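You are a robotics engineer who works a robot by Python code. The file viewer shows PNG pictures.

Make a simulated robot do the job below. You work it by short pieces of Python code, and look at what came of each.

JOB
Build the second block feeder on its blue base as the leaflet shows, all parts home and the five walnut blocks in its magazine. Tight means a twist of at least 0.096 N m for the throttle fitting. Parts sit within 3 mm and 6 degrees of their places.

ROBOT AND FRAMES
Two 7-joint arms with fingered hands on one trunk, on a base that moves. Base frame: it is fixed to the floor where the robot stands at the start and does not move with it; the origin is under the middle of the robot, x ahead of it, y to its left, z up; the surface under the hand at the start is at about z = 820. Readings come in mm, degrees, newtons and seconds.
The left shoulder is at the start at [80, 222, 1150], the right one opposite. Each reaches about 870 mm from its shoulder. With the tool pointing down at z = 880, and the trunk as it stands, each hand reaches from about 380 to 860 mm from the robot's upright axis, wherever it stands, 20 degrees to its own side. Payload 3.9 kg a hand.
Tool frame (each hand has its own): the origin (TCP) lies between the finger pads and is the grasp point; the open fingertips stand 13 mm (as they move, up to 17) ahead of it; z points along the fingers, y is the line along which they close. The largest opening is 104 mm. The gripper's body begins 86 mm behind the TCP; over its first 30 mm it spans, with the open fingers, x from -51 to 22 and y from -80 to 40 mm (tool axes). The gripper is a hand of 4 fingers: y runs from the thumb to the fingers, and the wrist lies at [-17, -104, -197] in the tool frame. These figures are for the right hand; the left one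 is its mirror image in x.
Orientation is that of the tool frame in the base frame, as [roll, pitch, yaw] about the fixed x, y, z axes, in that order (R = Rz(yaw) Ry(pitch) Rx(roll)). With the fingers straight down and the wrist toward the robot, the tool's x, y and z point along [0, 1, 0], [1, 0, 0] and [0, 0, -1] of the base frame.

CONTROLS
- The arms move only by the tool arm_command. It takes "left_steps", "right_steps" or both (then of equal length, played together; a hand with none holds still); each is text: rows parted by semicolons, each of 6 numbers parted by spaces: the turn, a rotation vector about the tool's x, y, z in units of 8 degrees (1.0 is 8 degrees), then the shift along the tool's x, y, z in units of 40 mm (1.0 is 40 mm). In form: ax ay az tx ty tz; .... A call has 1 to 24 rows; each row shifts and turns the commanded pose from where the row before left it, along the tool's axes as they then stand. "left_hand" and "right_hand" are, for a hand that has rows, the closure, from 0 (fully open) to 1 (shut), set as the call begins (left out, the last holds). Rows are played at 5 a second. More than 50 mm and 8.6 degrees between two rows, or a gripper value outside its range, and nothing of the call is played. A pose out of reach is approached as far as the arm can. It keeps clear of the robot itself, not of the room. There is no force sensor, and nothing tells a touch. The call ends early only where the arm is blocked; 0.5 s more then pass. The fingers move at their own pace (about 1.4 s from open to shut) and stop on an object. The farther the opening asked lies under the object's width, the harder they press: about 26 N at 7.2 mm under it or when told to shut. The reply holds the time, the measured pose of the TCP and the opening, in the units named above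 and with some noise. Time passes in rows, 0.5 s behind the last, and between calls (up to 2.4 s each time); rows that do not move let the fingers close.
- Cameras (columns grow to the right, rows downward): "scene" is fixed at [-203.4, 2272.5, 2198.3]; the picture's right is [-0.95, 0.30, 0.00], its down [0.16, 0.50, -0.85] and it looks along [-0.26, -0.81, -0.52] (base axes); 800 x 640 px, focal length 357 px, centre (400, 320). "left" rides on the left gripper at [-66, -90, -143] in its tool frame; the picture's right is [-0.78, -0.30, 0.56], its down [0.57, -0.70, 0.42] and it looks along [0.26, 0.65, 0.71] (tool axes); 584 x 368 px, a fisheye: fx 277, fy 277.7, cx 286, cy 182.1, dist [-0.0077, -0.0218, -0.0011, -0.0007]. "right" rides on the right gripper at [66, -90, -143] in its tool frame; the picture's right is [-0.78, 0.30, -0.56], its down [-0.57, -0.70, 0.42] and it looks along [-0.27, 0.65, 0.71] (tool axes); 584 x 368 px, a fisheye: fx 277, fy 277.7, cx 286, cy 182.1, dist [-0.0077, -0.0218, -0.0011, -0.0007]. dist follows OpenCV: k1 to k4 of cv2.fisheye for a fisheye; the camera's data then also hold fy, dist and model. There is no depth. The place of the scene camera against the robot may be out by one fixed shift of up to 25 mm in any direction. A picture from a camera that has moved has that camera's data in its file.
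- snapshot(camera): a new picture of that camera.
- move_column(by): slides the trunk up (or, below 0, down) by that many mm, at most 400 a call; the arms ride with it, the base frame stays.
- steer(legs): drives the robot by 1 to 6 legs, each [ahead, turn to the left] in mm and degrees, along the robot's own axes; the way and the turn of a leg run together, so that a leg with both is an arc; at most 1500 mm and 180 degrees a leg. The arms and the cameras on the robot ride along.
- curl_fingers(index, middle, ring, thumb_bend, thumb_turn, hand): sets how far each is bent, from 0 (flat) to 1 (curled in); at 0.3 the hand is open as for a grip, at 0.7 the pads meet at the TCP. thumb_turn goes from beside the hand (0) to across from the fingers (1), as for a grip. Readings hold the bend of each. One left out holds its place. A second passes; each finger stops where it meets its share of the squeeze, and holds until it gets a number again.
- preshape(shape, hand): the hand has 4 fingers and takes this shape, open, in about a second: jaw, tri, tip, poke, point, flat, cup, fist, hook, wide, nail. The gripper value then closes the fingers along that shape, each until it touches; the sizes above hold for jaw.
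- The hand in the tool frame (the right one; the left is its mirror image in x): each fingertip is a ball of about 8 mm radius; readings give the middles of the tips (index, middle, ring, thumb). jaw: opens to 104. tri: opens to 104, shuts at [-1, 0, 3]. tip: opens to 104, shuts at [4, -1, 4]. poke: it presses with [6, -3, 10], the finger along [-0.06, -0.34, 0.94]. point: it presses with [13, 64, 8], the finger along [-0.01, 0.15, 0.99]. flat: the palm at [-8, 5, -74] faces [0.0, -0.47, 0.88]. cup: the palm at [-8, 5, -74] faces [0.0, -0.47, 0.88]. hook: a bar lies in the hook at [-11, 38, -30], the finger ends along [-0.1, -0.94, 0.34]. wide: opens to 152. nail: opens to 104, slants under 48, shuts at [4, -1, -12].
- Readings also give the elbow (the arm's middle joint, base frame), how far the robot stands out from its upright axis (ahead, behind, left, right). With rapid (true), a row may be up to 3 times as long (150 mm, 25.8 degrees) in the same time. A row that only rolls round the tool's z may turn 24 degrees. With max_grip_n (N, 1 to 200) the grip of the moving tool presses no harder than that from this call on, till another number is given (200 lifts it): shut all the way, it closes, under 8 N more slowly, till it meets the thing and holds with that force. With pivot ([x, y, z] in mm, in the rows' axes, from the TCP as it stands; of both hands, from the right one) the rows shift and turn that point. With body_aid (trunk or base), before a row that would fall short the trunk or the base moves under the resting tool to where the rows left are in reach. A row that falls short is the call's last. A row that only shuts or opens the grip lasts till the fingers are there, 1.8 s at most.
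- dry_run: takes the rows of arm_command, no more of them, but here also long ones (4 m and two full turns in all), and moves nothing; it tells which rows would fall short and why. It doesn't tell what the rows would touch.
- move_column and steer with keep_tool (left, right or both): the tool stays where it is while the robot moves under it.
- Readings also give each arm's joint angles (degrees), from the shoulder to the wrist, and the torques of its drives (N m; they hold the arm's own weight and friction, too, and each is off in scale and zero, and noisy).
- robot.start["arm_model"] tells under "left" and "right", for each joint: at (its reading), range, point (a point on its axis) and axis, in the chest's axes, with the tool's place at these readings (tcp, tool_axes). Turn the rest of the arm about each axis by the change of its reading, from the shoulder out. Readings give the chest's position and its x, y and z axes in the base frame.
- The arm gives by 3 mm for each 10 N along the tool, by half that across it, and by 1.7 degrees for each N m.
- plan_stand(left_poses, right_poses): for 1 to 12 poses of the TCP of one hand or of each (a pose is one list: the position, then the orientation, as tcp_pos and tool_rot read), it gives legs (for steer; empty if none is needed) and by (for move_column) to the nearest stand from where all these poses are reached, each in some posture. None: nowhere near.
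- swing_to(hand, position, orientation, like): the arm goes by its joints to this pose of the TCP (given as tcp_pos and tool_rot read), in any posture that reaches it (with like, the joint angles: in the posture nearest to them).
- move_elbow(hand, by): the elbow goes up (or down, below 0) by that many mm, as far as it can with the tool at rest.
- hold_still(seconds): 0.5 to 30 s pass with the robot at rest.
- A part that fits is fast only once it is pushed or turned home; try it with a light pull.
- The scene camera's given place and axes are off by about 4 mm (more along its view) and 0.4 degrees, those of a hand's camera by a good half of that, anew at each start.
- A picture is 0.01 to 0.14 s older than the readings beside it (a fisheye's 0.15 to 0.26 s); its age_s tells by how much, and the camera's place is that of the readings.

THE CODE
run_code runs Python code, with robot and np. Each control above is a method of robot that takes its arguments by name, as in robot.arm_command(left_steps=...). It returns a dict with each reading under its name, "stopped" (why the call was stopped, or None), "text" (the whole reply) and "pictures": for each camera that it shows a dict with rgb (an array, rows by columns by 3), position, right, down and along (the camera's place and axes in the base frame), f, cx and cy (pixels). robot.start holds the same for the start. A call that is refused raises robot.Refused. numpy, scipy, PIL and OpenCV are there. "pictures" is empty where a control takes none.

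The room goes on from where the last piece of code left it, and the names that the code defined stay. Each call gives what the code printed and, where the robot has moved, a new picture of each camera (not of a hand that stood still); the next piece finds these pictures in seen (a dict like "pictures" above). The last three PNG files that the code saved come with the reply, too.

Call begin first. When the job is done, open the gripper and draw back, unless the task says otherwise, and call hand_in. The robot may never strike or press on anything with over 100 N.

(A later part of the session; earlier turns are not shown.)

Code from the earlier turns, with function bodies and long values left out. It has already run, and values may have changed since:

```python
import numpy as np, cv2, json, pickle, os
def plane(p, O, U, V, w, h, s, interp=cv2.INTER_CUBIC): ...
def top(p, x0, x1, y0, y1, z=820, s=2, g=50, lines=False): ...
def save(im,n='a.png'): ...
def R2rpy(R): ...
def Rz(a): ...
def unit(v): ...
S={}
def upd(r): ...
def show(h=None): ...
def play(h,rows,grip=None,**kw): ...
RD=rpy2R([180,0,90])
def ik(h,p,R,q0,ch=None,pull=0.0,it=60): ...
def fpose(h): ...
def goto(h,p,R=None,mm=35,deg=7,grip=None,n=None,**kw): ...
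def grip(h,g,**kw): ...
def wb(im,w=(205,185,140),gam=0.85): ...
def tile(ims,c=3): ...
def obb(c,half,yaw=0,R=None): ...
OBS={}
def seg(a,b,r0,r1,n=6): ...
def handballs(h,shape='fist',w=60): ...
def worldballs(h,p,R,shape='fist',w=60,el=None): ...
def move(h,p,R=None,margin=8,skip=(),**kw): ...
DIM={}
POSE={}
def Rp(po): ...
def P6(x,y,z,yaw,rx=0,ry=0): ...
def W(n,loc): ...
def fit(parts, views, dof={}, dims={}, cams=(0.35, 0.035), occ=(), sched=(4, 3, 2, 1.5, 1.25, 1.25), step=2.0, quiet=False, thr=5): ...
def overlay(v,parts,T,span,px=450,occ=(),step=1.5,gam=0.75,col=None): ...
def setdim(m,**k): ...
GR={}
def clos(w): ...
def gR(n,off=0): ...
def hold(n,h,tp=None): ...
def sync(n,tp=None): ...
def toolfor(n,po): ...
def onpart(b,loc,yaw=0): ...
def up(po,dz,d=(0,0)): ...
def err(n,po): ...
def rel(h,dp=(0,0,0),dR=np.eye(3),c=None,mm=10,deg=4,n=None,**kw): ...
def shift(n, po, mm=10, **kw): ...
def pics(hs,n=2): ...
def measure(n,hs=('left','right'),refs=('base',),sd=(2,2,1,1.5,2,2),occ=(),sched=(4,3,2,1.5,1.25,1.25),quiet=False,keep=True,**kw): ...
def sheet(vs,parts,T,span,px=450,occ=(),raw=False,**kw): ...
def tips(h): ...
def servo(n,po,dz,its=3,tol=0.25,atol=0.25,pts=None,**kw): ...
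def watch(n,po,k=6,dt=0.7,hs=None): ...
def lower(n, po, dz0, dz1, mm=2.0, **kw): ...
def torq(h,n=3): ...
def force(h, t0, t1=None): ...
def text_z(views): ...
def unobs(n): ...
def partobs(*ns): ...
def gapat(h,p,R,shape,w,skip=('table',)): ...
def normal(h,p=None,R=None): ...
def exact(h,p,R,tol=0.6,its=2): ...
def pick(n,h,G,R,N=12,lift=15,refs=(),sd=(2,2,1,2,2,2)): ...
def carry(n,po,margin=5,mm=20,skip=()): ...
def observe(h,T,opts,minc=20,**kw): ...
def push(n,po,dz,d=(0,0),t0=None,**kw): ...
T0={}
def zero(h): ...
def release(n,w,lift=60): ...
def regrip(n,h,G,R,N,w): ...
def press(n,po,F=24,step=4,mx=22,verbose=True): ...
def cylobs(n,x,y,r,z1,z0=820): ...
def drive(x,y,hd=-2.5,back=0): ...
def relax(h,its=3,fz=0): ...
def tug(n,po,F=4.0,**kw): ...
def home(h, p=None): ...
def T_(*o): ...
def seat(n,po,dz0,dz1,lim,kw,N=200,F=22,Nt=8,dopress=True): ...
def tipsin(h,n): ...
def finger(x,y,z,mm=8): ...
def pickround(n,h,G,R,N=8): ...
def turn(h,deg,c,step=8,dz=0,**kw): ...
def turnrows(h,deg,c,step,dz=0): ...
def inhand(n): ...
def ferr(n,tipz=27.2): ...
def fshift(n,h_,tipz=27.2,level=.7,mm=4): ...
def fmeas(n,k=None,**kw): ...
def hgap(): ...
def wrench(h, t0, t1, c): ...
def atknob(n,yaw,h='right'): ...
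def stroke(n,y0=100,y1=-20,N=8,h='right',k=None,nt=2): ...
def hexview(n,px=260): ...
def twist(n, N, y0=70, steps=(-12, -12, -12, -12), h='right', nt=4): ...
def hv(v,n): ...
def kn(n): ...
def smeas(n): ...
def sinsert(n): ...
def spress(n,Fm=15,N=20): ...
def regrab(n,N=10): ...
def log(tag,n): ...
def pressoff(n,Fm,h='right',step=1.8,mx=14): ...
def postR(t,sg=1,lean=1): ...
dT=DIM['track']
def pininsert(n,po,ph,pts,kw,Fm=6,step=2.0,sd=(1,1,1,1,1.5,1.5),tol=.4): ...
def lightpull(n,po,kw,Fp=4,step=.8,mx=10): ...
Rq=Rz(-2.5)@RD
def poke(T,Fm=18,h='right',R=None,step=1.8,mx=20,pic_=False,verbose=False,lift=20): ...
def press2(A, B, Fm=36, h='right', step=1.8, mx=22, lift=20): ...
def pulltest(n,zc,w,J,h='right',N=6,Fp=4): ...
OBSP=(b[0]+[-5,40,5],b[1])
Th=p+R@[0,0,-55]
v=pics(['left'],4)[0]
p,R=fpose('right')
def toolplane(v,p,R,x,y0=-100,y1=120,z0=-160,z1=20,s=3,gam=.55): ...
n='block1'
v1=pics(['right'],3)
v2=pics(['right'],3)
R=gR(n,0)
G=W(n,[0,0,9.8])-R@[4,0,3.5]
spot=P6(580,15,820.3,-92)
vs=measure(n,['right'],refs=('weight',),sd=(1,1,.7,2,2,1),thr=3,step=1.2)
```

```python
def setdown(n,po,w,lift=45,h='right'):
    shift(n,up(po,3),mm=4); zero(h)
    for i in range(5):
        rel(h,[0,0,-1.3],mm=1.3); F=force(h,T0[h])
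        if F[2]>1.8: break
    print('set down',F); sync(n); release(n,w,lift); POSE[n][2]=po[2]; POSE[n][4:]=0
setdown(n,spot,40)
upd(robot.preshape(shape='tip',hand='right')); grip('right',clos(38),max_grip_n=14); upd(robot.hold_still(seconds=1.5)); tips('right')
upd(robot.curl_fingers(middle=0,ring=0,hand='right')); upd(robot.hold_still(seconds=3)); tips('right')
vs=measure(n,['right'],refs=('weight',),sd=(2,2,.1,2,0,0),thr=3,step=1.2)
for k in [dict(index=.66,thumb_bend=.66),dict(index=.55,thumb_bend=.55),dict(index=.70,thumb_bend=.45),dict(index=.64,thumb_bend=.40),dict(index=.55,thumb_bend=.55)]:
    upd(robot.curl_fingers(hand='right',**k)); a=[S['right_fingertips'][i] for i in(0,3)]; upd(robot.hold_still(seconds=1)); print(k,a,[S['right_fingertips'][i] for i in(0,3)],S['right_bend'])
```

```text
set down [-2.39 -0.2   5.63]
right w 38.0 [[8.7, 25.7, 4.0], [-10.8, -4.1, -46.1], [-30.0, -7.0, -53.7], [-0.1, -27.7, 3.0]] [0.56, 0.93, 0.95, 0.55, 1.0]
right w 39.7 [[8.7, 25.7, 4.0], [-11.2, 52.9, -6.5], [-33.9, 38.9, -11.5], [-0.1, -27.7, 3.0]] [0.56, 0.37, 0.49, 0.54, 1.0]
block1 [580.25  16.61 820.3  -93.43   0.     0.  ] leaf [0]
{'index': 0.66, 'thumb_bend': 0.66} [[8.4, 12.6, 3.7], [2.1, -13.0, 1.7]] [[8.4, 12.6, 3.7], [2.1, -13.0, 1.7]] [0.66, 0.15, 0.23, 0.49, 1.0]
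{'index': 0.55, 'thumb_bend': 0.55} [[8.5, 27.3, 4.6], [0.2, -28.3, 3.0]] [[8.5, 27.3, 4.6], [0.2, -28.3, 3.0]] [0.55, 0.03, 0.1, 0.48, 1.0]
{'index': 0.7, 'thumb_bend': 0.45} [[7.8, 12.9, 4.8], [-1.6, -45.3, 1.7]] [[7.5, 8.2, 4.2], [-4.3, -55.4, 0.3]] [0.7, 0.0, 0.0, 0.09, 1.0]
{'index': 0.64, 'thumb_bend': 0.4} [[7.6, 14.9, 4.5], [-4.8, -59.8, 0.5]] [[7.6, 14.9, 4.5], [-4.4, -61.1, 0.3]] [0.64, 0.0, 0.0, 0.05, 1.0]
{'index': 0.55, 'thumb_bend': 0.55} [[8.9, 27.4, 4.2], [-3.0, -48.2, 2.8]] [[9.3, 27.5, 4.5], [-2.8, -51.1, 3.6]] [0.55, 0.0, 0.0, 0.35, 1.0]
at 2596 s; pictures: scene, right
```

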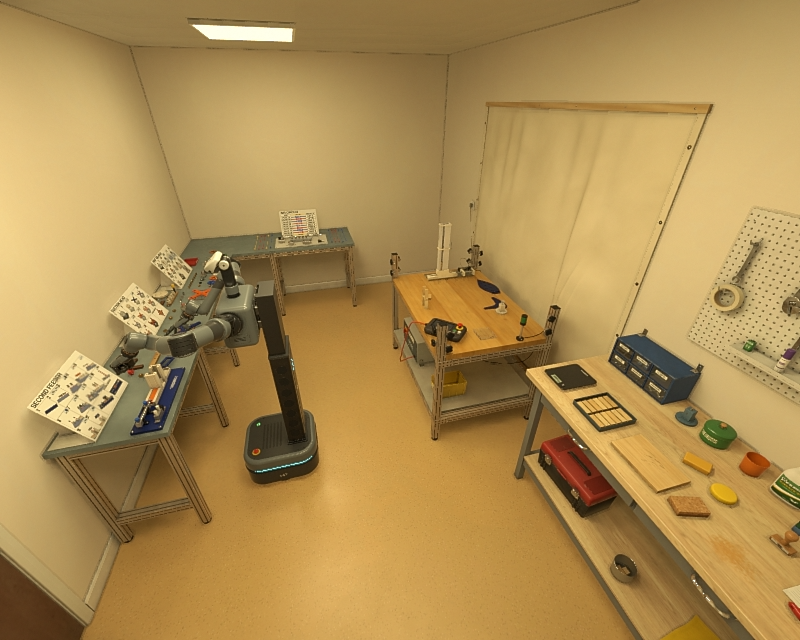

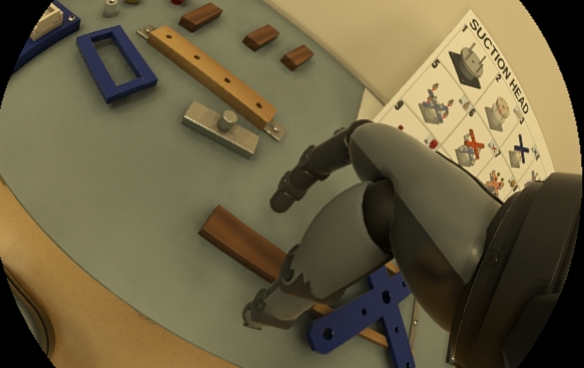

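```python
def cf(wait=1.0,**k):
    upd(robot.curl_fingers(hand='right',**k)); upd(robot.hold_still(seconds=wait)); t=S['right_fingertips']; print(k,'index',t[0],'thumb',t[3],S['right_bend'])
cf(thumb_turn=.9); cf(thumb_turn=.85); cf(thumb_bend=.6); cf(thumb_bend=.65); cf(thumb_bend=.7); cf(thumb_bend=.55); cf(thumb_bend=.45); cf(index=.75); cf(thumb_bend=.55)
```

```text
{'thumb_turn': 0.9} index [9.3, 27.5, 4.5] thumb [12.3, -53.0, 2.7] [0.55, 0.0, 0.0, 0.07, 0.91]
{'thumb_turn': 0.85} index [9.3, 27.5, 4.5] thumb [18.7, -53.9, 2.0] [0.55, 0.0, 0.0, 0.35, 0.86]
{'thumb_bend': 0.6} index [9.3, 27.5, 4.5] thumb [19.3, -48.0, 4.6] [0.55, 0.0, 0.0, 0.35, 0.86]
{'thumb_bend': 0.65} index [9.3, 27.5, 4.5] thumb [19.0, -39.4, 5.8] [0.55, 0.0, 0.0, 0.35, 0.87]
{'thumb_bend': 0.7} index [9.3, 27.5, 4.5] thumb [18.2, -29.4, 5.7] [0.55, 0.0, 0.0, 0.35, 0.88]
{'thumb_bend': 0.55} index [9.3, 27.5, 4.5] thumb [20.3, -52.9, 2.8] [0.55, 0.0, 0.0, 0.35, 0.86]
{'thumb_bend': 0.45} index [9.3, 27.5, 4.5] thumb [21.5, -64.4, -1.3] [0.55, 0.0, 0.0, 0.3, 0.84]
{'index': 0.75} index [7.2, -2.9, -3.4] thumb [20.8, -62.4, -0.5] [0.75, 0.0, 0.0, 0.09, 0.84]
{'thumb_bend': 0.55} index [7.2, -2.9, -3.4] thumb [19.2, -53.5, 1.3] [0.75, 0.0, 0.0, 0.35, 0.86]
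at 2615 s; pictures: scene, right
```

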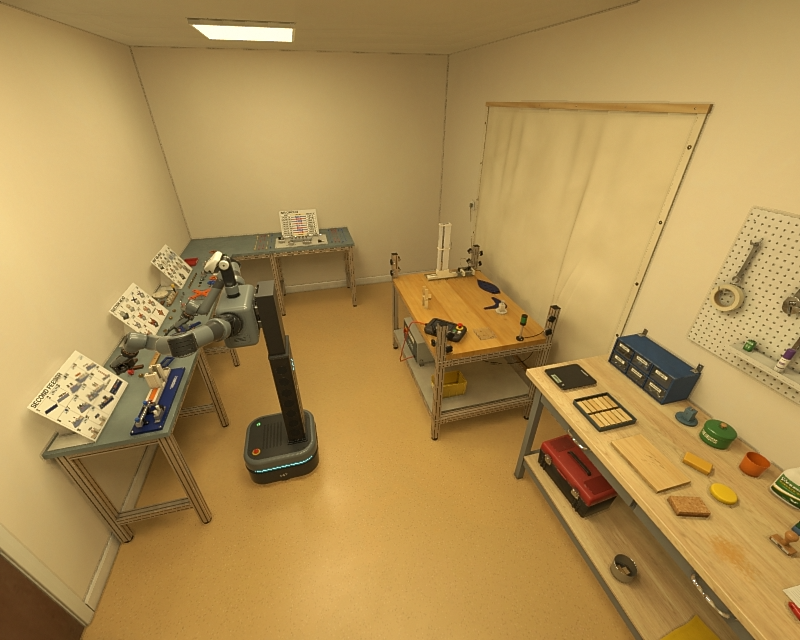

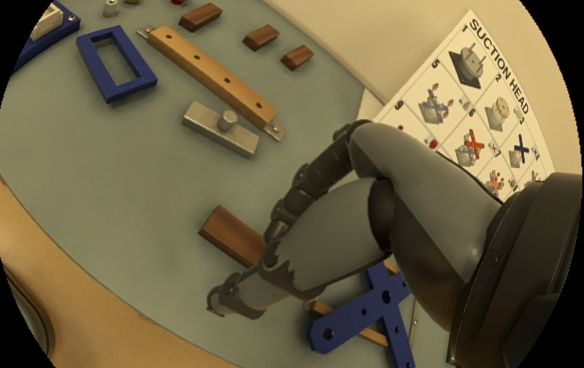

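```python
move('right',[620,250,1000],Rq)
cf(thumb_turn=.93,index=.765); cf(thumb_bend=.61)
p,R=fpose('right'); Th=p+R@[0,-10,-35]
observe('left',Th,[(200,90,0),(230,90,0),(250,95,0),(250,100,5),(270,105,5)],minc=15)
v=pics(['left'],4)[0]; p,R=fpose('right'); print(R.T@(v['position']-p))
save(tile([toolplane(v,p,R,7,y0=-80,y1=80,z0=-120,z1=20,s=5)],1))
```

```text
{'thumb_turn': 0.93, 'index': 0.765} index [5.8, -4.6, -4.9] thumb [6.9, -52.3, 3.2] [0.76, 0.0, 0.0, 0.35, 0.94]
{'thumb_bend': 0.61} index [5.8, -4.6, -4.9] thumb [6.6, -44.2, 4.6] [0.76, 0.0, 0.0, 0.35, 0.95]
observer at 200 90 0 [60.4, 36.4, -84.6, 74.9, 25.6, 34.2, 67.7]
[199.17 -18.35 -36.63]
at 2625 s; pictures: scene, right, left, a.png
```

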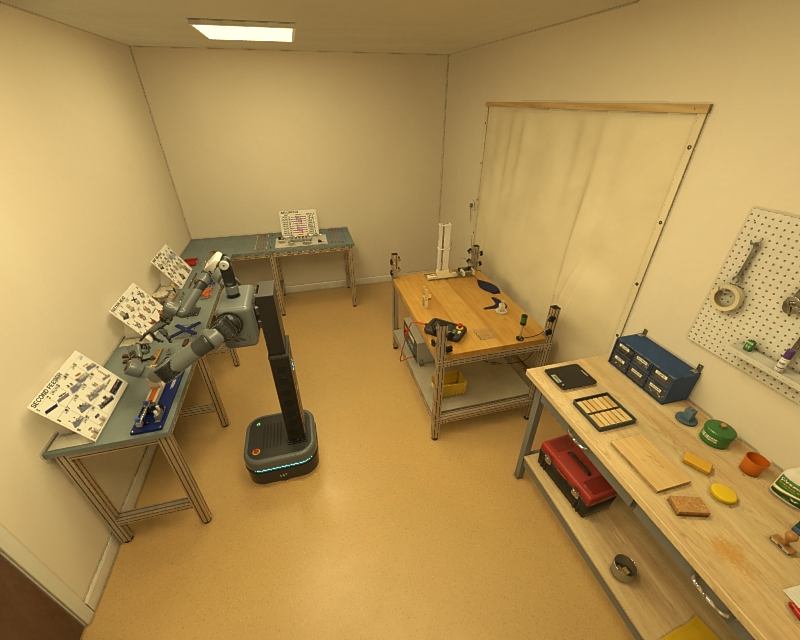

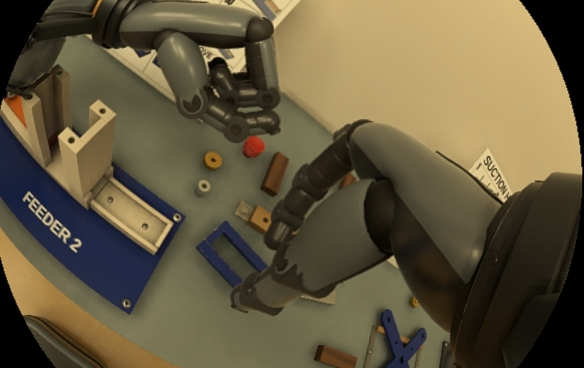

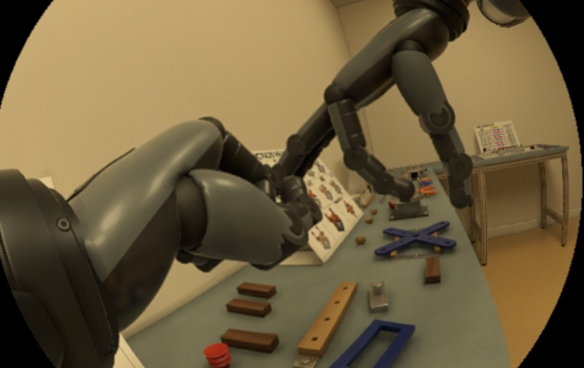

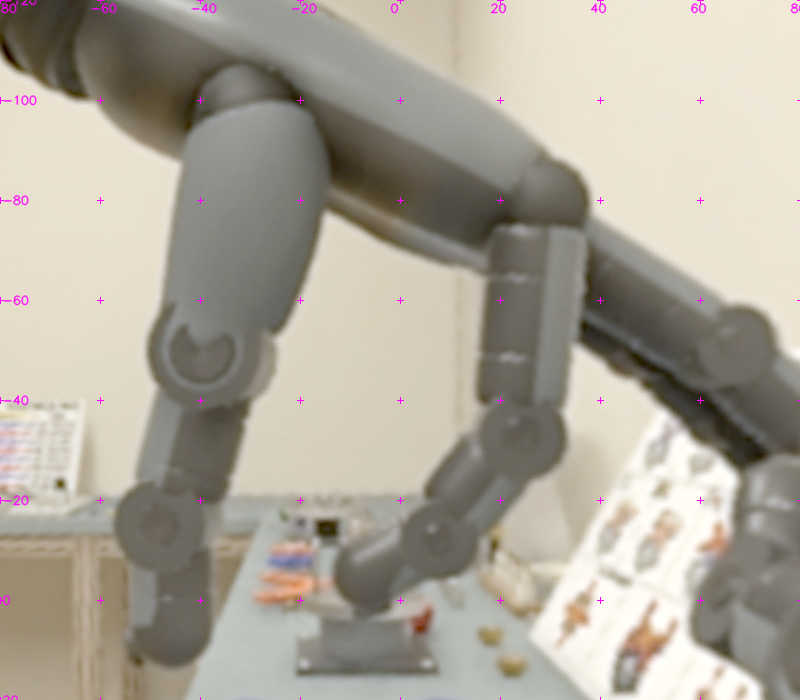

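```python
cf(thumb_turn=.87,index=.725); cf(thumb_bend=.66)
_hb=globals().get('_hb',handballs)
def handballs(h,shape='fist',w=60):
    if shape!='fingers': return _hb(h,shape,w)
    t=np.array(S[h+'_fingertips']); 
    if h=='left': t[:,0]*=-1
    B=[seg([66,-90,-143],[40,-95,-175],24,26,3),seg([-12,-55,-140],[-17,-104,-197],38,48,6)]
    for x in(12,-4,-20,-37): B+=[seg([x,-48,-116],[x,22,-85.5],13,12,9)]
    i=t[0]; pip=np.array([10,min(26+.3*max(i[1],0)+4,45),-33]); dip=i+[1,11,-11]
    B+=[seg([12,29,-81],pip,10,9,6),seg(pip,dip,9,8,4),seg(dip,i,8,8,3)]
    th=t[3]; mcp=np.array([(th[0]+10)/2,-28+.25*th[1]+0,-48]); ip=th+[-1,-5,-19]
    B+=[seg([10,-29,-85],mcp,15,13,5),seg(mcp,ip,12,10,5),seg(ip,th,10,8.3,3)]
    for k,kn_ in((1,[-11,30,-84]),(2,[-33,27,-82])):
        m=(np.array(kn_)+t[k])/2+[0,2,-2]; B+=[seg(kn_,m,10,9,6),seg(m,t[k],9,8,6)]
    B=np.vstack(B)
    if h=='left': B[:,0]*=-1
    return B
def pinchframe(i,th):
    # tool-frame axes of the block (x along, y from thumb to index, z up) and the pinch's middle
    y=unit(i-th); z=np.array([0,0,-1.]); z=unit(z-y*(z@y)); return np.array([np.cross(y,z),y,z]).T,(i+th)/2
t=np.array(S['right_fingertips']); i_=t[0]; th=t[3].copy(); d=i_-th; th[1]=i_[1]-np.sqrt(39.5**2-d[0]**2-d[2]**2)
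Bf,cB=pinchframe(i_,th); print(i_,th,R2rpy(Bf))
def pinchpose(po,zc=10.3): R=Rp(po)@Bf.T; return po[:3]+Rp(po)@[0,0,zc]-R@cB,R
G,R=pinchpose(POSE[n]); print('pick',gapat('right',G,R,'fingers',0,skip=(n,'table')),gapat('right',G,R,'fingers',0,skip=(n,)))
B=worldballs('right',G,R,'fingers'); print('lowest of spare fingers',(B[-24:,2]-B[-24:,3]).min())
MAG=onpart('track',[132.4,0,dT['f']])
for dz in (0,4,8,12,16,25,40,70):
    G2,R2=pinchpose(up(MAG,dz)); print(dz,gapat('right',G2,R2,'fingers',0,skip=()),gapat('right',G2,R2,'fingers',0,skip=('track',)),ik('right',G2,R2,S['right_joint angles'],pull=.3)[1:3])
```

```text
{'thumb_turn': 0.87, 'index': 0.725} index [7.0, 2.6, 0.6] thumb [15.9, -44.1, 4.4] [0.72, 0.0, 0.0, 0.35, 0.89]
{'thumb_bend': 0.66} index [7.0, 2.6, 0.6] thumb [16.0, -34.7, 6.3] [0.72, 0.0, 0.0, 0.35, 0.89]
[7.  2.6 0.6] [ 16.   -35.44   6.3 ] [-171.7     0.   -166.69]
pick (28.3, 'rack#0') (2.2, 'table')
lowest of spare fingers 826.8259502992554
0 (-7.0, 'post2#0') (-7.0, 'post2#0') (np.float64(0.002094855407844627), 45.508357439329686)
4 (-3.1, 'post2#0') (-3.1, 'post2#0') (np.float64(0.0020733391655908453), 45.01729751862092)
8 (0.1, 'post2#0') (0.1, 'post2#0') (np.float64(0.002054723071860827), 44.53537666833094)
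12 (3.0, 'post2#0') (3.0, 'post2#0') (np.float64(0.002038962827137117), 44.06256438479285)
16 (5.0, 'post2#1') (5.0, 'post2#1') (np.float64(0.0020259918003259834), 43.59883424820072)
25 (5.0, 'post2#1') (5.0, 'post2#1') (np.float64(0.002006521227918238), 42.58853720796141)
40 (5.2, 'post2#1') (5.2, 'post2#1') (np.float64(0.0020006394793307593), 41.00616309385647)
70 (8.6, 'post2#1') (8.6, 'post2#1') (np.float64(0.002058476461008246), 38.221046558799245)
at 2629 s; pictures: scene
```

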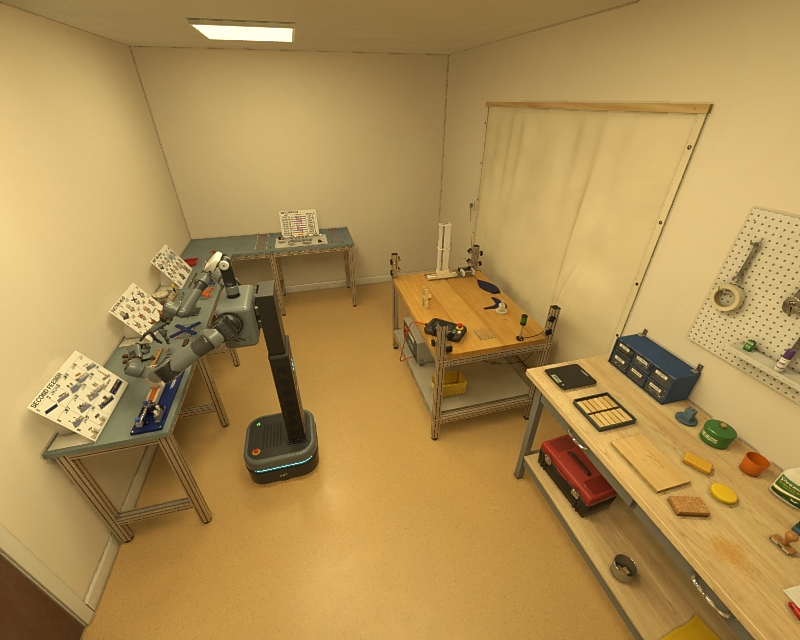

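```python
move('left',[650,620,1060],Rz(-10)@RD)
cf(thumb_bend=.56)
G,R=pinchpose(POSE[n]); ey=Rp(POSE[n])[:,1]
move('right',G+[0,0,110],R); move('right',G+[0,0,35]+3*ey,R,mm=15)
vs=measure(n,['right'],refs=('weight','frame'),sd=(1,1,.1,1,0,0),thr=3,step=1.2); partobs(n)
G,R=pinchpose(POSE[n]); ey=Rp(POSE[n])[:,1]
goto('right',G+[0,0,14]+3*ey,R,mm=10); exact('right',G+[0,0,14]+3*ey,R); zero('right')
goto('right',G+[0,0,.5]+2.5*ey,R,mm=4); print(force('right',T0['right'])); goto('right',G+[0,0,.3]+.5*ey,R,mm=2)
def tipsblk(n,h='right'):
    p,R=fpose(h); return ((np.array(S[h+'_fingertips'])@R.T+p-POSE[n][:3])@Rp(POSE[n]))[[0,3]].round(1)
print(tipsblk(n),force('right',T0['right']))
cf(thumb_bend=.80,wait=1.5); print(tipsblk(n),force('right',T0['right']))
hold(n,'right'); unobs(n); rel('right',[0,0,10],mm=4)
vs=measure(n,['right'],refs=('weight',),sd=(1,1.5,.7,2,2,1.5),thr=3,step=1.2); print(tipsblk(n))
sheet(vs,[n],W(n,[0,0,7]),130,px=450,raw=True); tips('right')
```

```text
{'thumb_bend': 0.56} index [7.0, 2.6, 0.6] thumb [16.4, -50.2, 5.1] [0.72, 0.0, 0.0, 0.35, 0.88]
block1 [582.25  15.08 820.31 -93.29   0.     0.  ] leaf [0]
[ 0.09 -0.06  0.33]
[[  0.7  19.6  11.5]
 [  3.9 -33.6  15.9]] [ 1.33  0.03 -0.88]
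{'thumb_bend': 0.8} index [7.9, 10.4, 3.8] thumb [14.7, -25.2, 5.9] [0.69, 0.0, 0.0, 0.35, 0.9]
[[-1.5 27.1  8.1]
 [-0.1 -9.  11.4]] [-1.55 -0.59  3.72]
block1 [582.84  17.55 828.97 -92.37  -1.23  -0.28] leaf [0] in hand [ 14.06 -14.6   16.29]
[[ 1.  28.   8.2]
 [ 2.9 -7.1 11.3]]
right w 21.0 [[7.9, 11.6, 4.0], [-10.8, 105.0, -18.8], [-38.6, 95.9, -24.1], [13.5, -23.2, 5.4]] [0.66, 0.0, 0.0, 0.35, 0.91]
at 2648 s; pictures: scene, right, left, a.png
```

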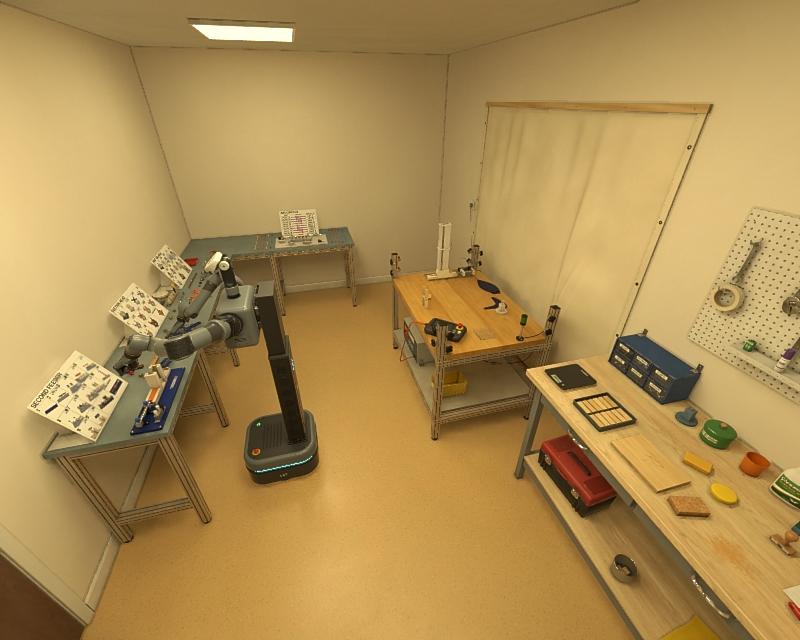

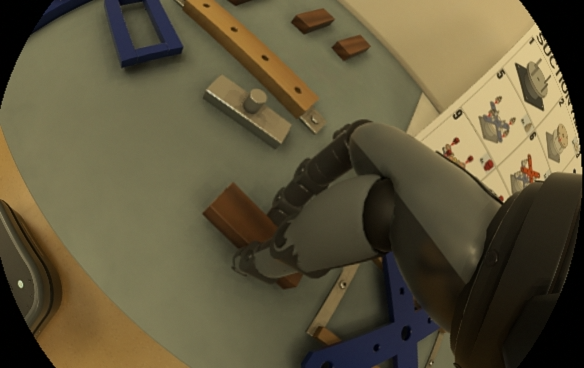

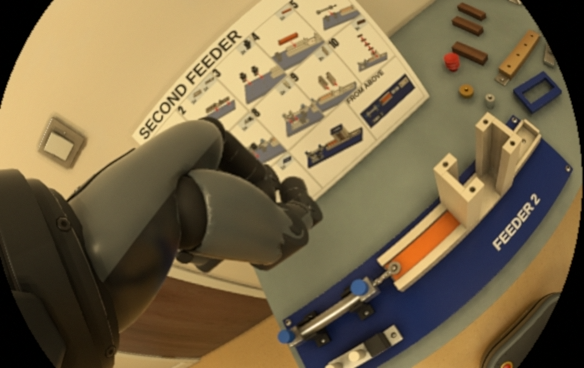

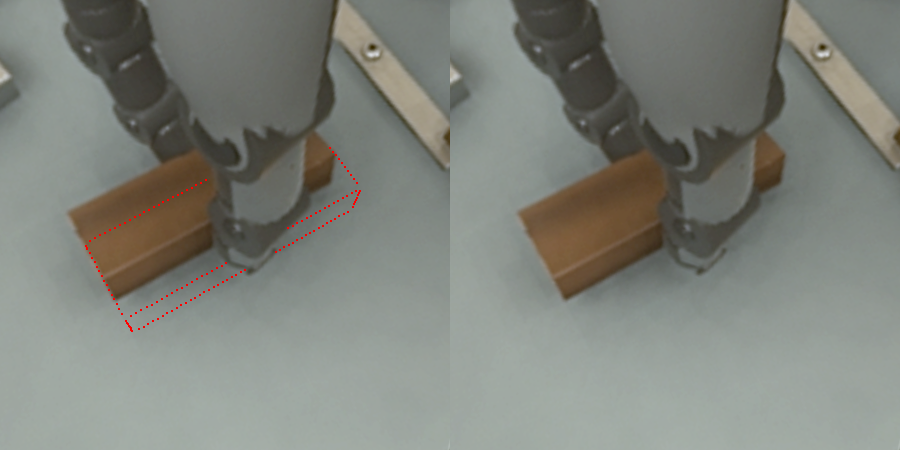

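```python
def recentre(n,zc=None):
    h,a,B=GR[n]; t=np.array(S[h+'_fingertips']); c=(t[0]+t[3])/2; l=B.T@(c-a); a=a+B[:,1]*l[1]
    if zc is not None: a=a+B[:,2]*(l[2]-zc)
    GR[n]=(h,a,B); sync(n)
def bmeas(n,hs=('right',),refs=(),sd=(1,1,.7,2,2.5,1.5),**k):
    return measure(n,hs,refs=refs,sd=sd,thr=3,step=1.2,quiet=True,**k)
def rep(n): print(POSE[n],'hand',GR[n][1],R2rpy(GR[n][2]).round(1),'tips',tipsblk(n).ravel())
recentre(n); vs=bmeas(n,cams=None); rep(n); ims=[overlay(vs[0],[n],W(n,[0,0,7]),110,350)]
for k in [dict(index=.735,thumb_bend=.76),dict(index=.745,thumb_bend=.73),dict(index=.755,thumb_bend=.70)]:
    cf(**k); recentre(n); vs=bmeas(n,cams=None); rep(n); ims+=[overlay(vs[0],[n],W(n,[0,0,7]),110,350)]
save(tile(ims,4))
```

```text
[592.55  16.78 827.88 -91.95  -7.82   1.02] hand [12.27 -4.65 15.23] [-179.2   -1.  -168.3] tips [  0.2  17.   10.9   1.8 -18.2  10. ]
{'index': 0.735, 'thumb_bend': 0.76} index [7.1, 7.0, 2.8] thumb [7.2, -33.4, 6.0] [0.71, 0.0, 0.0, 0.35, 0.96]
[584.72  17.05 828.71 -89.88  -6.58   0.57] hand [ 13.84 -12.43  15.57] [-178.    -0.3 -170.3] tips [  2.8  20.9  11.9   9.5 -19.1  10.1]
{'index': 0.745, 'thumb_bend': 0.73} index [6.7, -1.3, -2.0] thumb [14.3, -44.3, 4.0] [0.74, 0.0, 0.0, 0.35, 0.89]
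[575.44  16.78 829.87 -96.09   0.79   0.49] hand [ 15.43 -21.6   15.96] [-170.7   -1.1 -164.2] tips [  2.1  24.6  14.1   6.6 -19.2  15.3]
{'index': 0.755, 'thumb_bend': 0.7} index [6.5, -1.7, -4.3] thumb [16.2, -12.5, 5.1] [0.75, 0.0, 0.0, 0.72, 0.9]
[593.83  14.46 830.47 -97.34  -0.78   0.84] hand [10.1  -4.13 12.65] [-172.2   -1.6 -163. ] tips [ 1.8  5.7 16.3 -4.5 -8.3 11.4]
at 2656 s; pictures: scene, right, a.png
```

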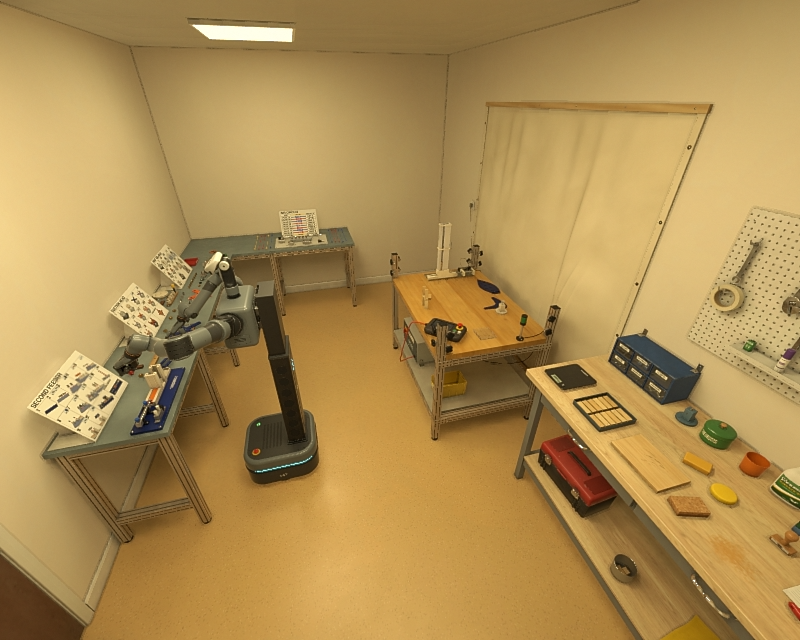

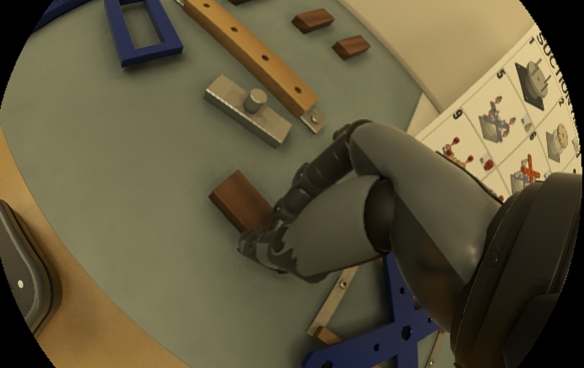

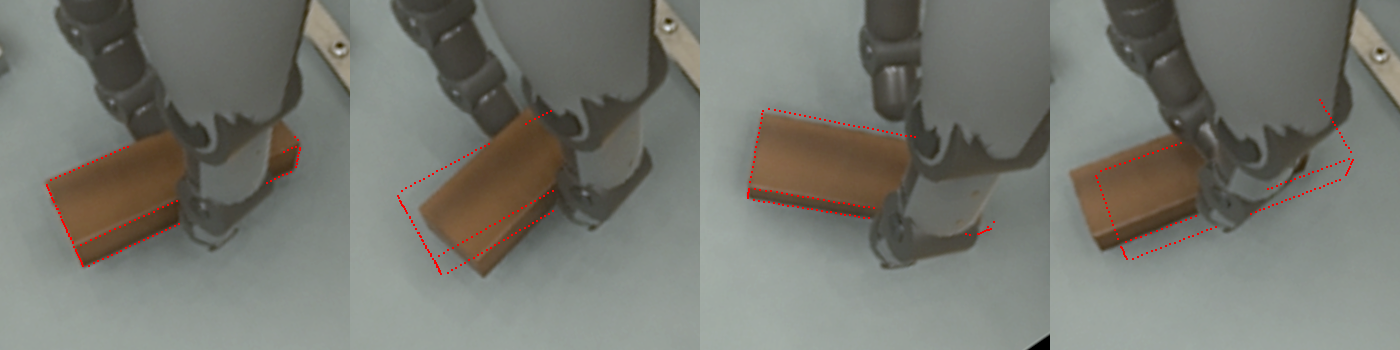

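```python
del GR[n]
rel('right',[0,0,50],mm=10)
upd(robot.preshape(shape='tip',hand='right')); grip('right',clos(42),max_grip_n=14); upd(robot.hold_still(seconds=1.5)); tips('right')
move('right',[580,-5,900],Rz(0)@RD)
vs=pics(['right'],3)
save(wb(top(vs[0],520,650,-50,90,834,4,10)))
```

```text
right w 42.7 [[9.8, 28.6, 4.3], [-10.4, -2.5, -46.5], [-30.1, -6.3, -54.2], [0.5, -30.1, 2.7]] [0.54, 0.93, 0.95, 0.53, 1.0]
at 2663 s; pictures: scene, right, a.png
```

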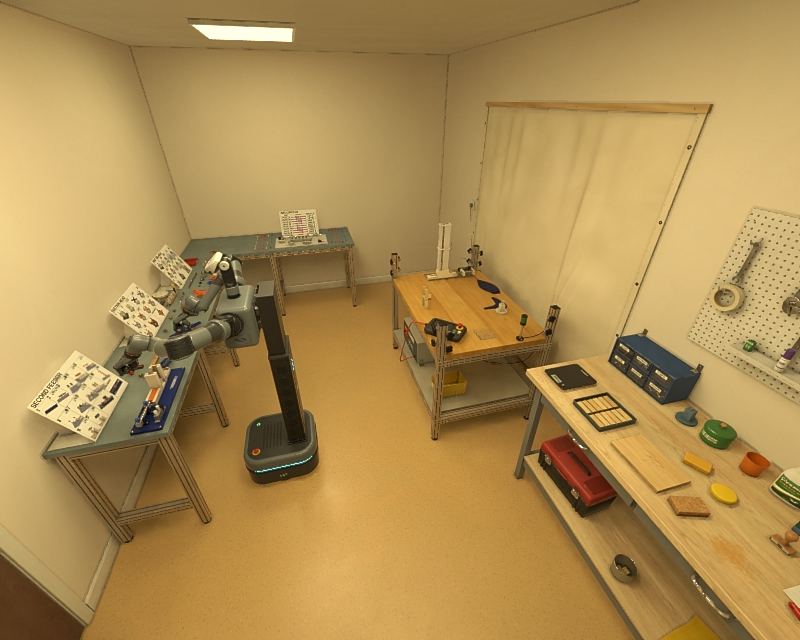

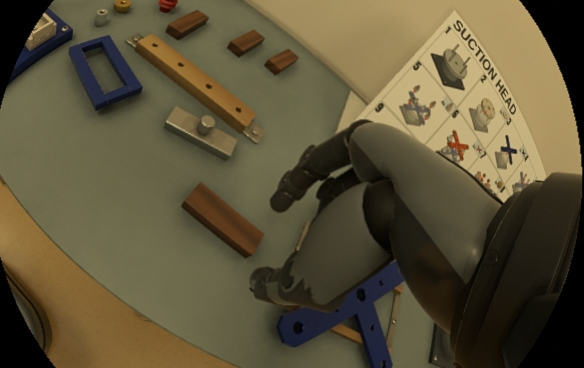

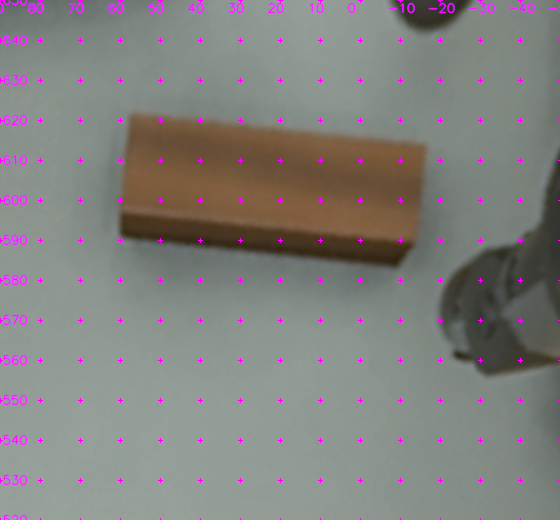

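```python
POSE[n]=P6(605.5,22,820.3,-96); fit([n],vs,dof={n:(2,2,.1,2,0,0)},step=1.2,thr=3,cams=None); partobs(n)
grip('right',clos(40),max_grip_n=14); upd(robot.hold_still(seconds=1)); tips('right')
upd(robot.curl_fingers(middle=0,ring=0,hand='right')); upd(robot.hold_still(seconds=6.5)); tips('right')
cf(thumb_turn=.93); cf(thumb_turn=.89); cf(index=.60)
```

```text
block1 [605.31  21.7  820.28 -96.02   0.     0.  ] sd [0.08 0.11 0.1  0.15 0.   0.  ] n 238 inl 1.00
right w 40.6 [[8.3, 27.1, 4.0], [-10.4, -2.5, -46.5], [-30.1, -6.3, -54.2], [0.8, -28.9, 3.3]] [0.55, 0.93, 0.95, 0.54, 1.0]
right w 41.8 [[8.3, 27.1, 4.0], [-11.4, 87.4, -8.9], [-37.5, 76.8, -12.6], [0.8, -28.9, 3.3]] [0.55, 0.14, 0.18, 0.6, 1.0]
{'thumb_turn': 0.93} index [8.3, 27.1, 4.0] thumb [10.1, -29.6, 3.7] [0.55, 0.02, 0.05, 0.45, 0.93]
{'thumb_turn': 0.89} index [8.3, 27.1, 4.0] thumb [15.3, -31.0, 3.4] [0.55, 0.0, 0.0, 0.4, 0.89]
{'index': 0.6} index [8.5, 21.1, 3.7] thumb [15.3, -31.0, 3.4] [0.6, 0.0, 0.0, 0.4, 0.89]
at 2679 s; pictures: scene, right
```

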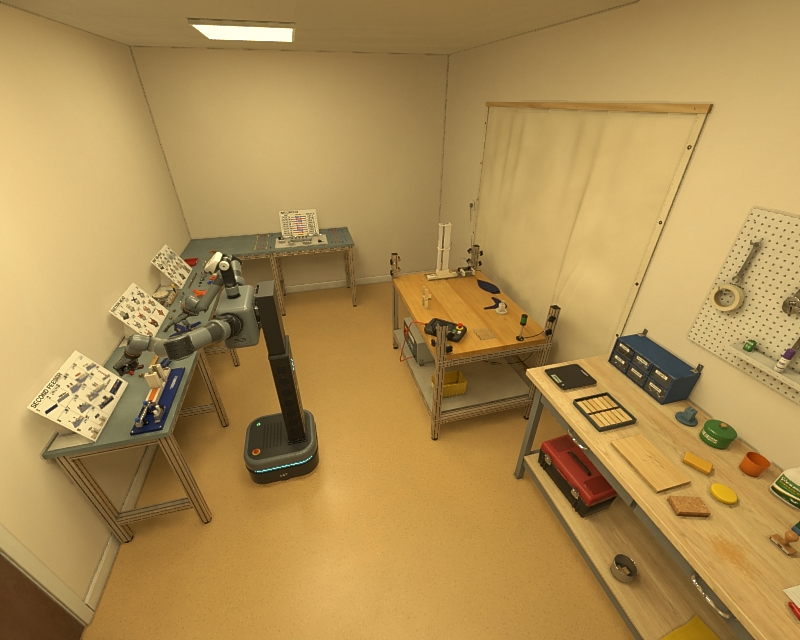

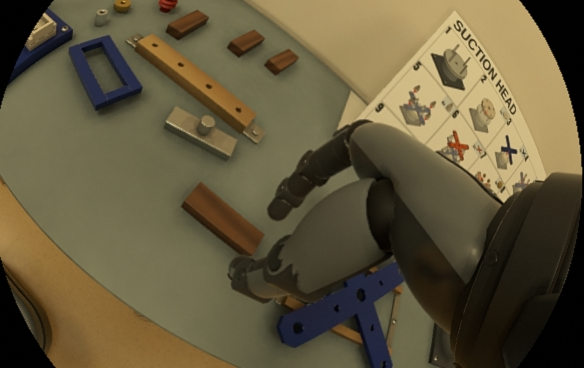

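```python
OBS['rack#b1']=obb([725,32,824],[13,14,4],-2); OBS['rack#b2']=obb([734,240,824],[13,14,4],-2)
def offpick(n,thumb_e=(0,-4,-.3),index_e=(7,2,.8),idx=.78,zc=10.2,refs=()):
    global Bf,cB
    t=np.array(S['right_fingertips']); Bf,cB=pinchframe(np.array(index_e,float),t[3]+thumb_e)
    R=Rp(POSE[n])@Bf.T; ey=Rp(POSE[n])[:,1]
    G=W(n,[0,-(12.35+8+1),zc])-R@t[3]
    print('gap',gapat('right',G,R,'fingers',0,skip=(n,'table')),gapat('right',G,R,'fingers',0,skip=(n,)))
    assert gapat('right',G,R,'fingers',0,skip=(n,'table'))[0]>3
    move('right',G+[0,0,45]-3*ey,R,margin=3); goto('right',G+[0,0,16]-3*ey,R,mm=12); exact('right',G+[0,0,16]-3*ey,R); zero('right')
    goto('right',G+[0,0,.5]-3*ey,R,mm=4); goto('right',G,R,mm=2); print(tipsblk(n).ravel(),force('right',T0['right']))
    cf(index=idx,wait=1.5); print(tipsblk(n).ravel(),force('right',T0['right']))
    hold(n,'right'); recentre(n); unobs(n); rel('right',[0,0,6],mm=3)
    vs=bmeas(n,cams=None); rep(n); return vs
vs=offpick(n); sheet(vs,[n],W(n,[0,0,7]),130,px=450,raw=True)
```

```text
gap (9.2, 'rack#b1') (-1.0, 'table')
[ -6.1  28.9   8.5  -1.5 -21.5  12.3] [-0.28  1.37  5.48]
{'index': 0.78} index [6.7, 5.4, -2.0] thumb [15.0, -32.8, 2.8] [0.73, 0.0, 0.0, 0.42, 0.89]
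[ -0.1  15.1  12.9  -0.  -24.2  10.6] [ 1.85  0.32 -0.88]
[601.91  20.05 825.42 -96.72   8.17   0.27] hand [ 10.48 -11.69  10.87] [-168.3   -0.3 -167. ] tips [ -0.6  19.8   9.4  -0.1 -19.5  12.6]
at 2688 s; pictures: scene, right, a.png
```

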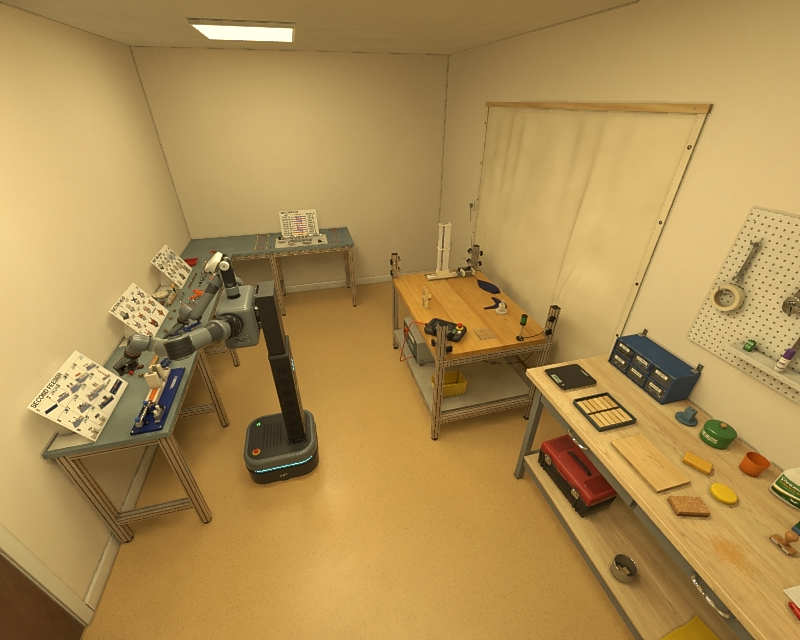

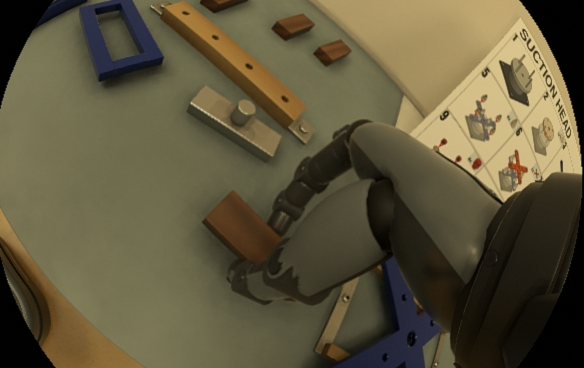

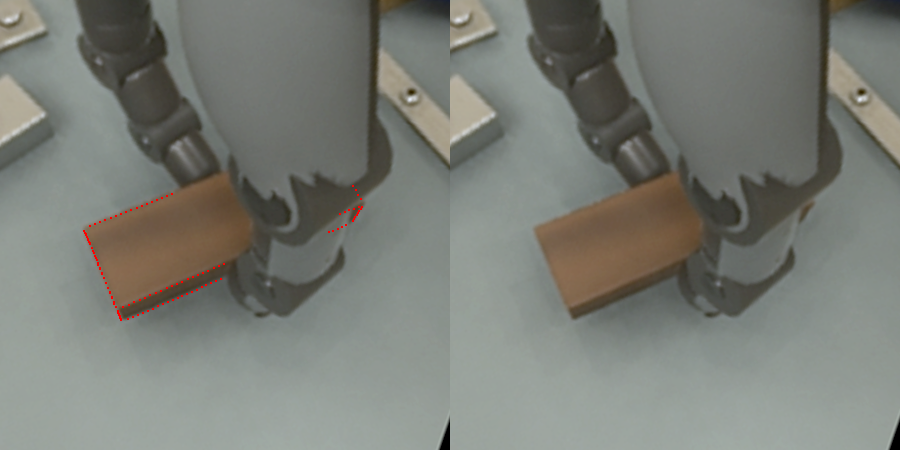

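```python
rel('right',[0,0,8],mm=4); sync(n)
q=POSE[n].copy(); q[4:]=0; q[2]+=4; shift(n,q,mm=4); vs=bmeas(n,cams=None); rep(n)
p,R=fpose('right'); rows=[]
for d in ([0,0,14],[0,0,-14],[0,18,0],[0,-18,0],[-18,0,0],[18,0,0])*2: rows+=[[0,0,0]+list(R.T@np.array(d,float)/40),[0]*6]
play('right',rows); upd(robot.hold_still(seconds=6))
vs=bmeas(n,cams=None); rep(n); tips('right')
for dz in (0,4,8,12,16,25,40,70):
    G2,R2=toolfor(n,up(MAG,dz)); print(dz,gapat('right',G2,R2,'fingers',0,skip=()))
sheet(vs,[n],W(n,[0,0,7]),130,px=450,raw=True)
```

```text
[603.15  19.88 839.4  -96.48   0.75  -0.29] hand [ 10.42 -11.85  10.28] [-167.7   -0.3 -167.2] tips [ -0.3  19.8   7.8   0.1 -19.4  11.5]
[603.59  20.24 838.66 -96.34   0.86  -0.31] hand [ 10.42 -11.95  10.07] [-167.6   -0.2 -167.3] tips [ -0.5  19.3   7.4  -0.2 -19.9  11.1]
right w 23.3 [[6.7, 5.4, -2.0], [-11.3, 105.0, -19.0], [-39.6, 96.5, -23.7], [15.0, -32.8, 2.8]] [0.73, 0.0, 0.0, 0.42, 0.9]
0 (-7.0, 'post2#0')
4 (-5.4, 'post2#0')
8 (-2.4, 'post2#0')
12 (1.1, 'post2#0')
16 (4.5, 'post2#0')
25 (5.5, 'post2#1')
40 (5.5, 'post2#1')
70 (8.6, 'post2#1')
at 2702 s; pictures: scene, right, a.png
```

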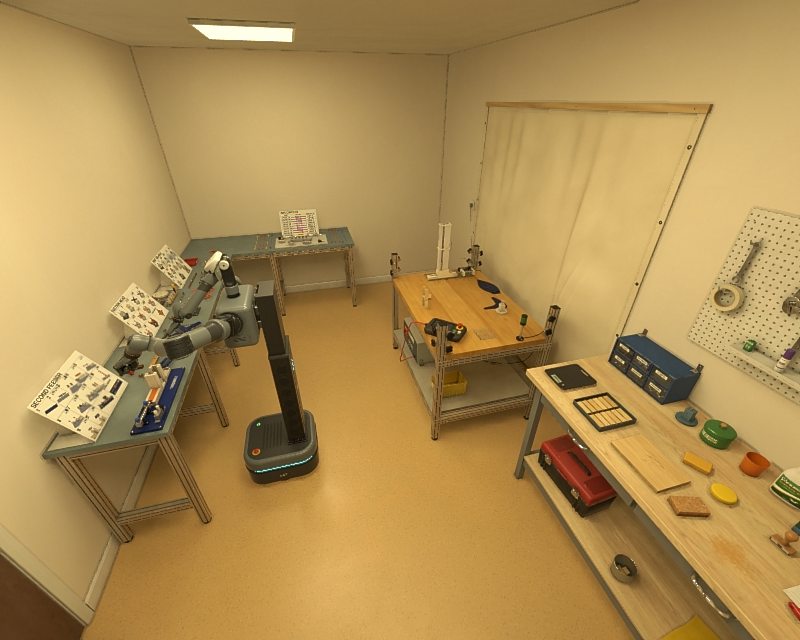

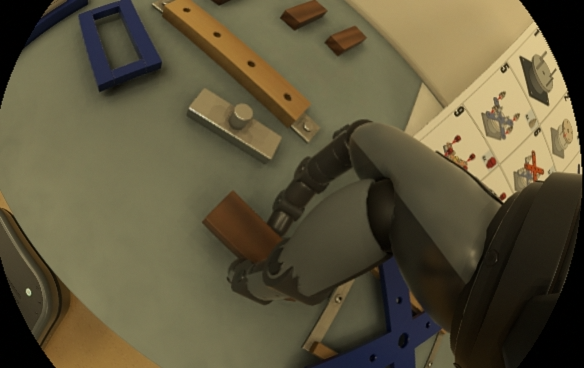

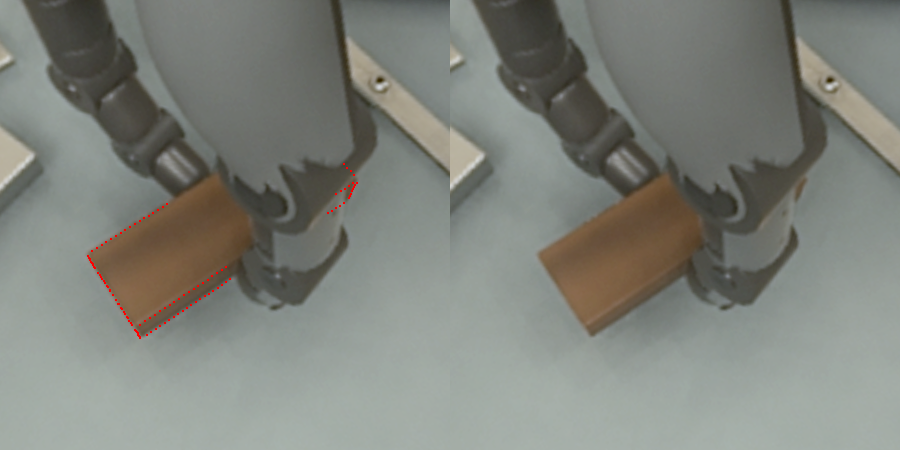

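```python
q=POSE[n].copy(); carry(n,up(q,70),margin=3,mm=15); carry(n,P6(615,200,985,-93),margin=15); 
TOPZ=dT['H']+DIM['post']['H']+.7-dT['f']; print(TOPZ)
carry(n,up(MAG,TOPZ+35),margin=10)
move('left',OBSP[0]+[0,50,120],OBSP[1]); move('left',OBSP[0]+[-12,0,35],OBSP[1],mm=20)
carry(n,up(MAG,TOPZ+9),margin=3,mm=10)
RB=('post1','post2','track')
vs=bmeas(n,('left','right'),RB,sd=(1.5,1.5,1,2,2.5,1.5)); print(err(n,MAG),hgap()); rep(n)
sheet(vs,[n,'post1','post2'],W(n,[0,0,0]),150,px=600)
```

```text
106.17251067563868
[ -1.26  -0.38 114.68   0.57  -0.96  -0.05] 78.5
[638.22 451.29 960.28 -92.4    0.44  -0.84] hand [ 10.37 -11.86  10.03] [-167.1    0.4 -166.9] tips [ -0.7  18.5   7.8  -0.1 -20.6  11.9]
at 2715 s; pictures: scene, right, left, a.png
```

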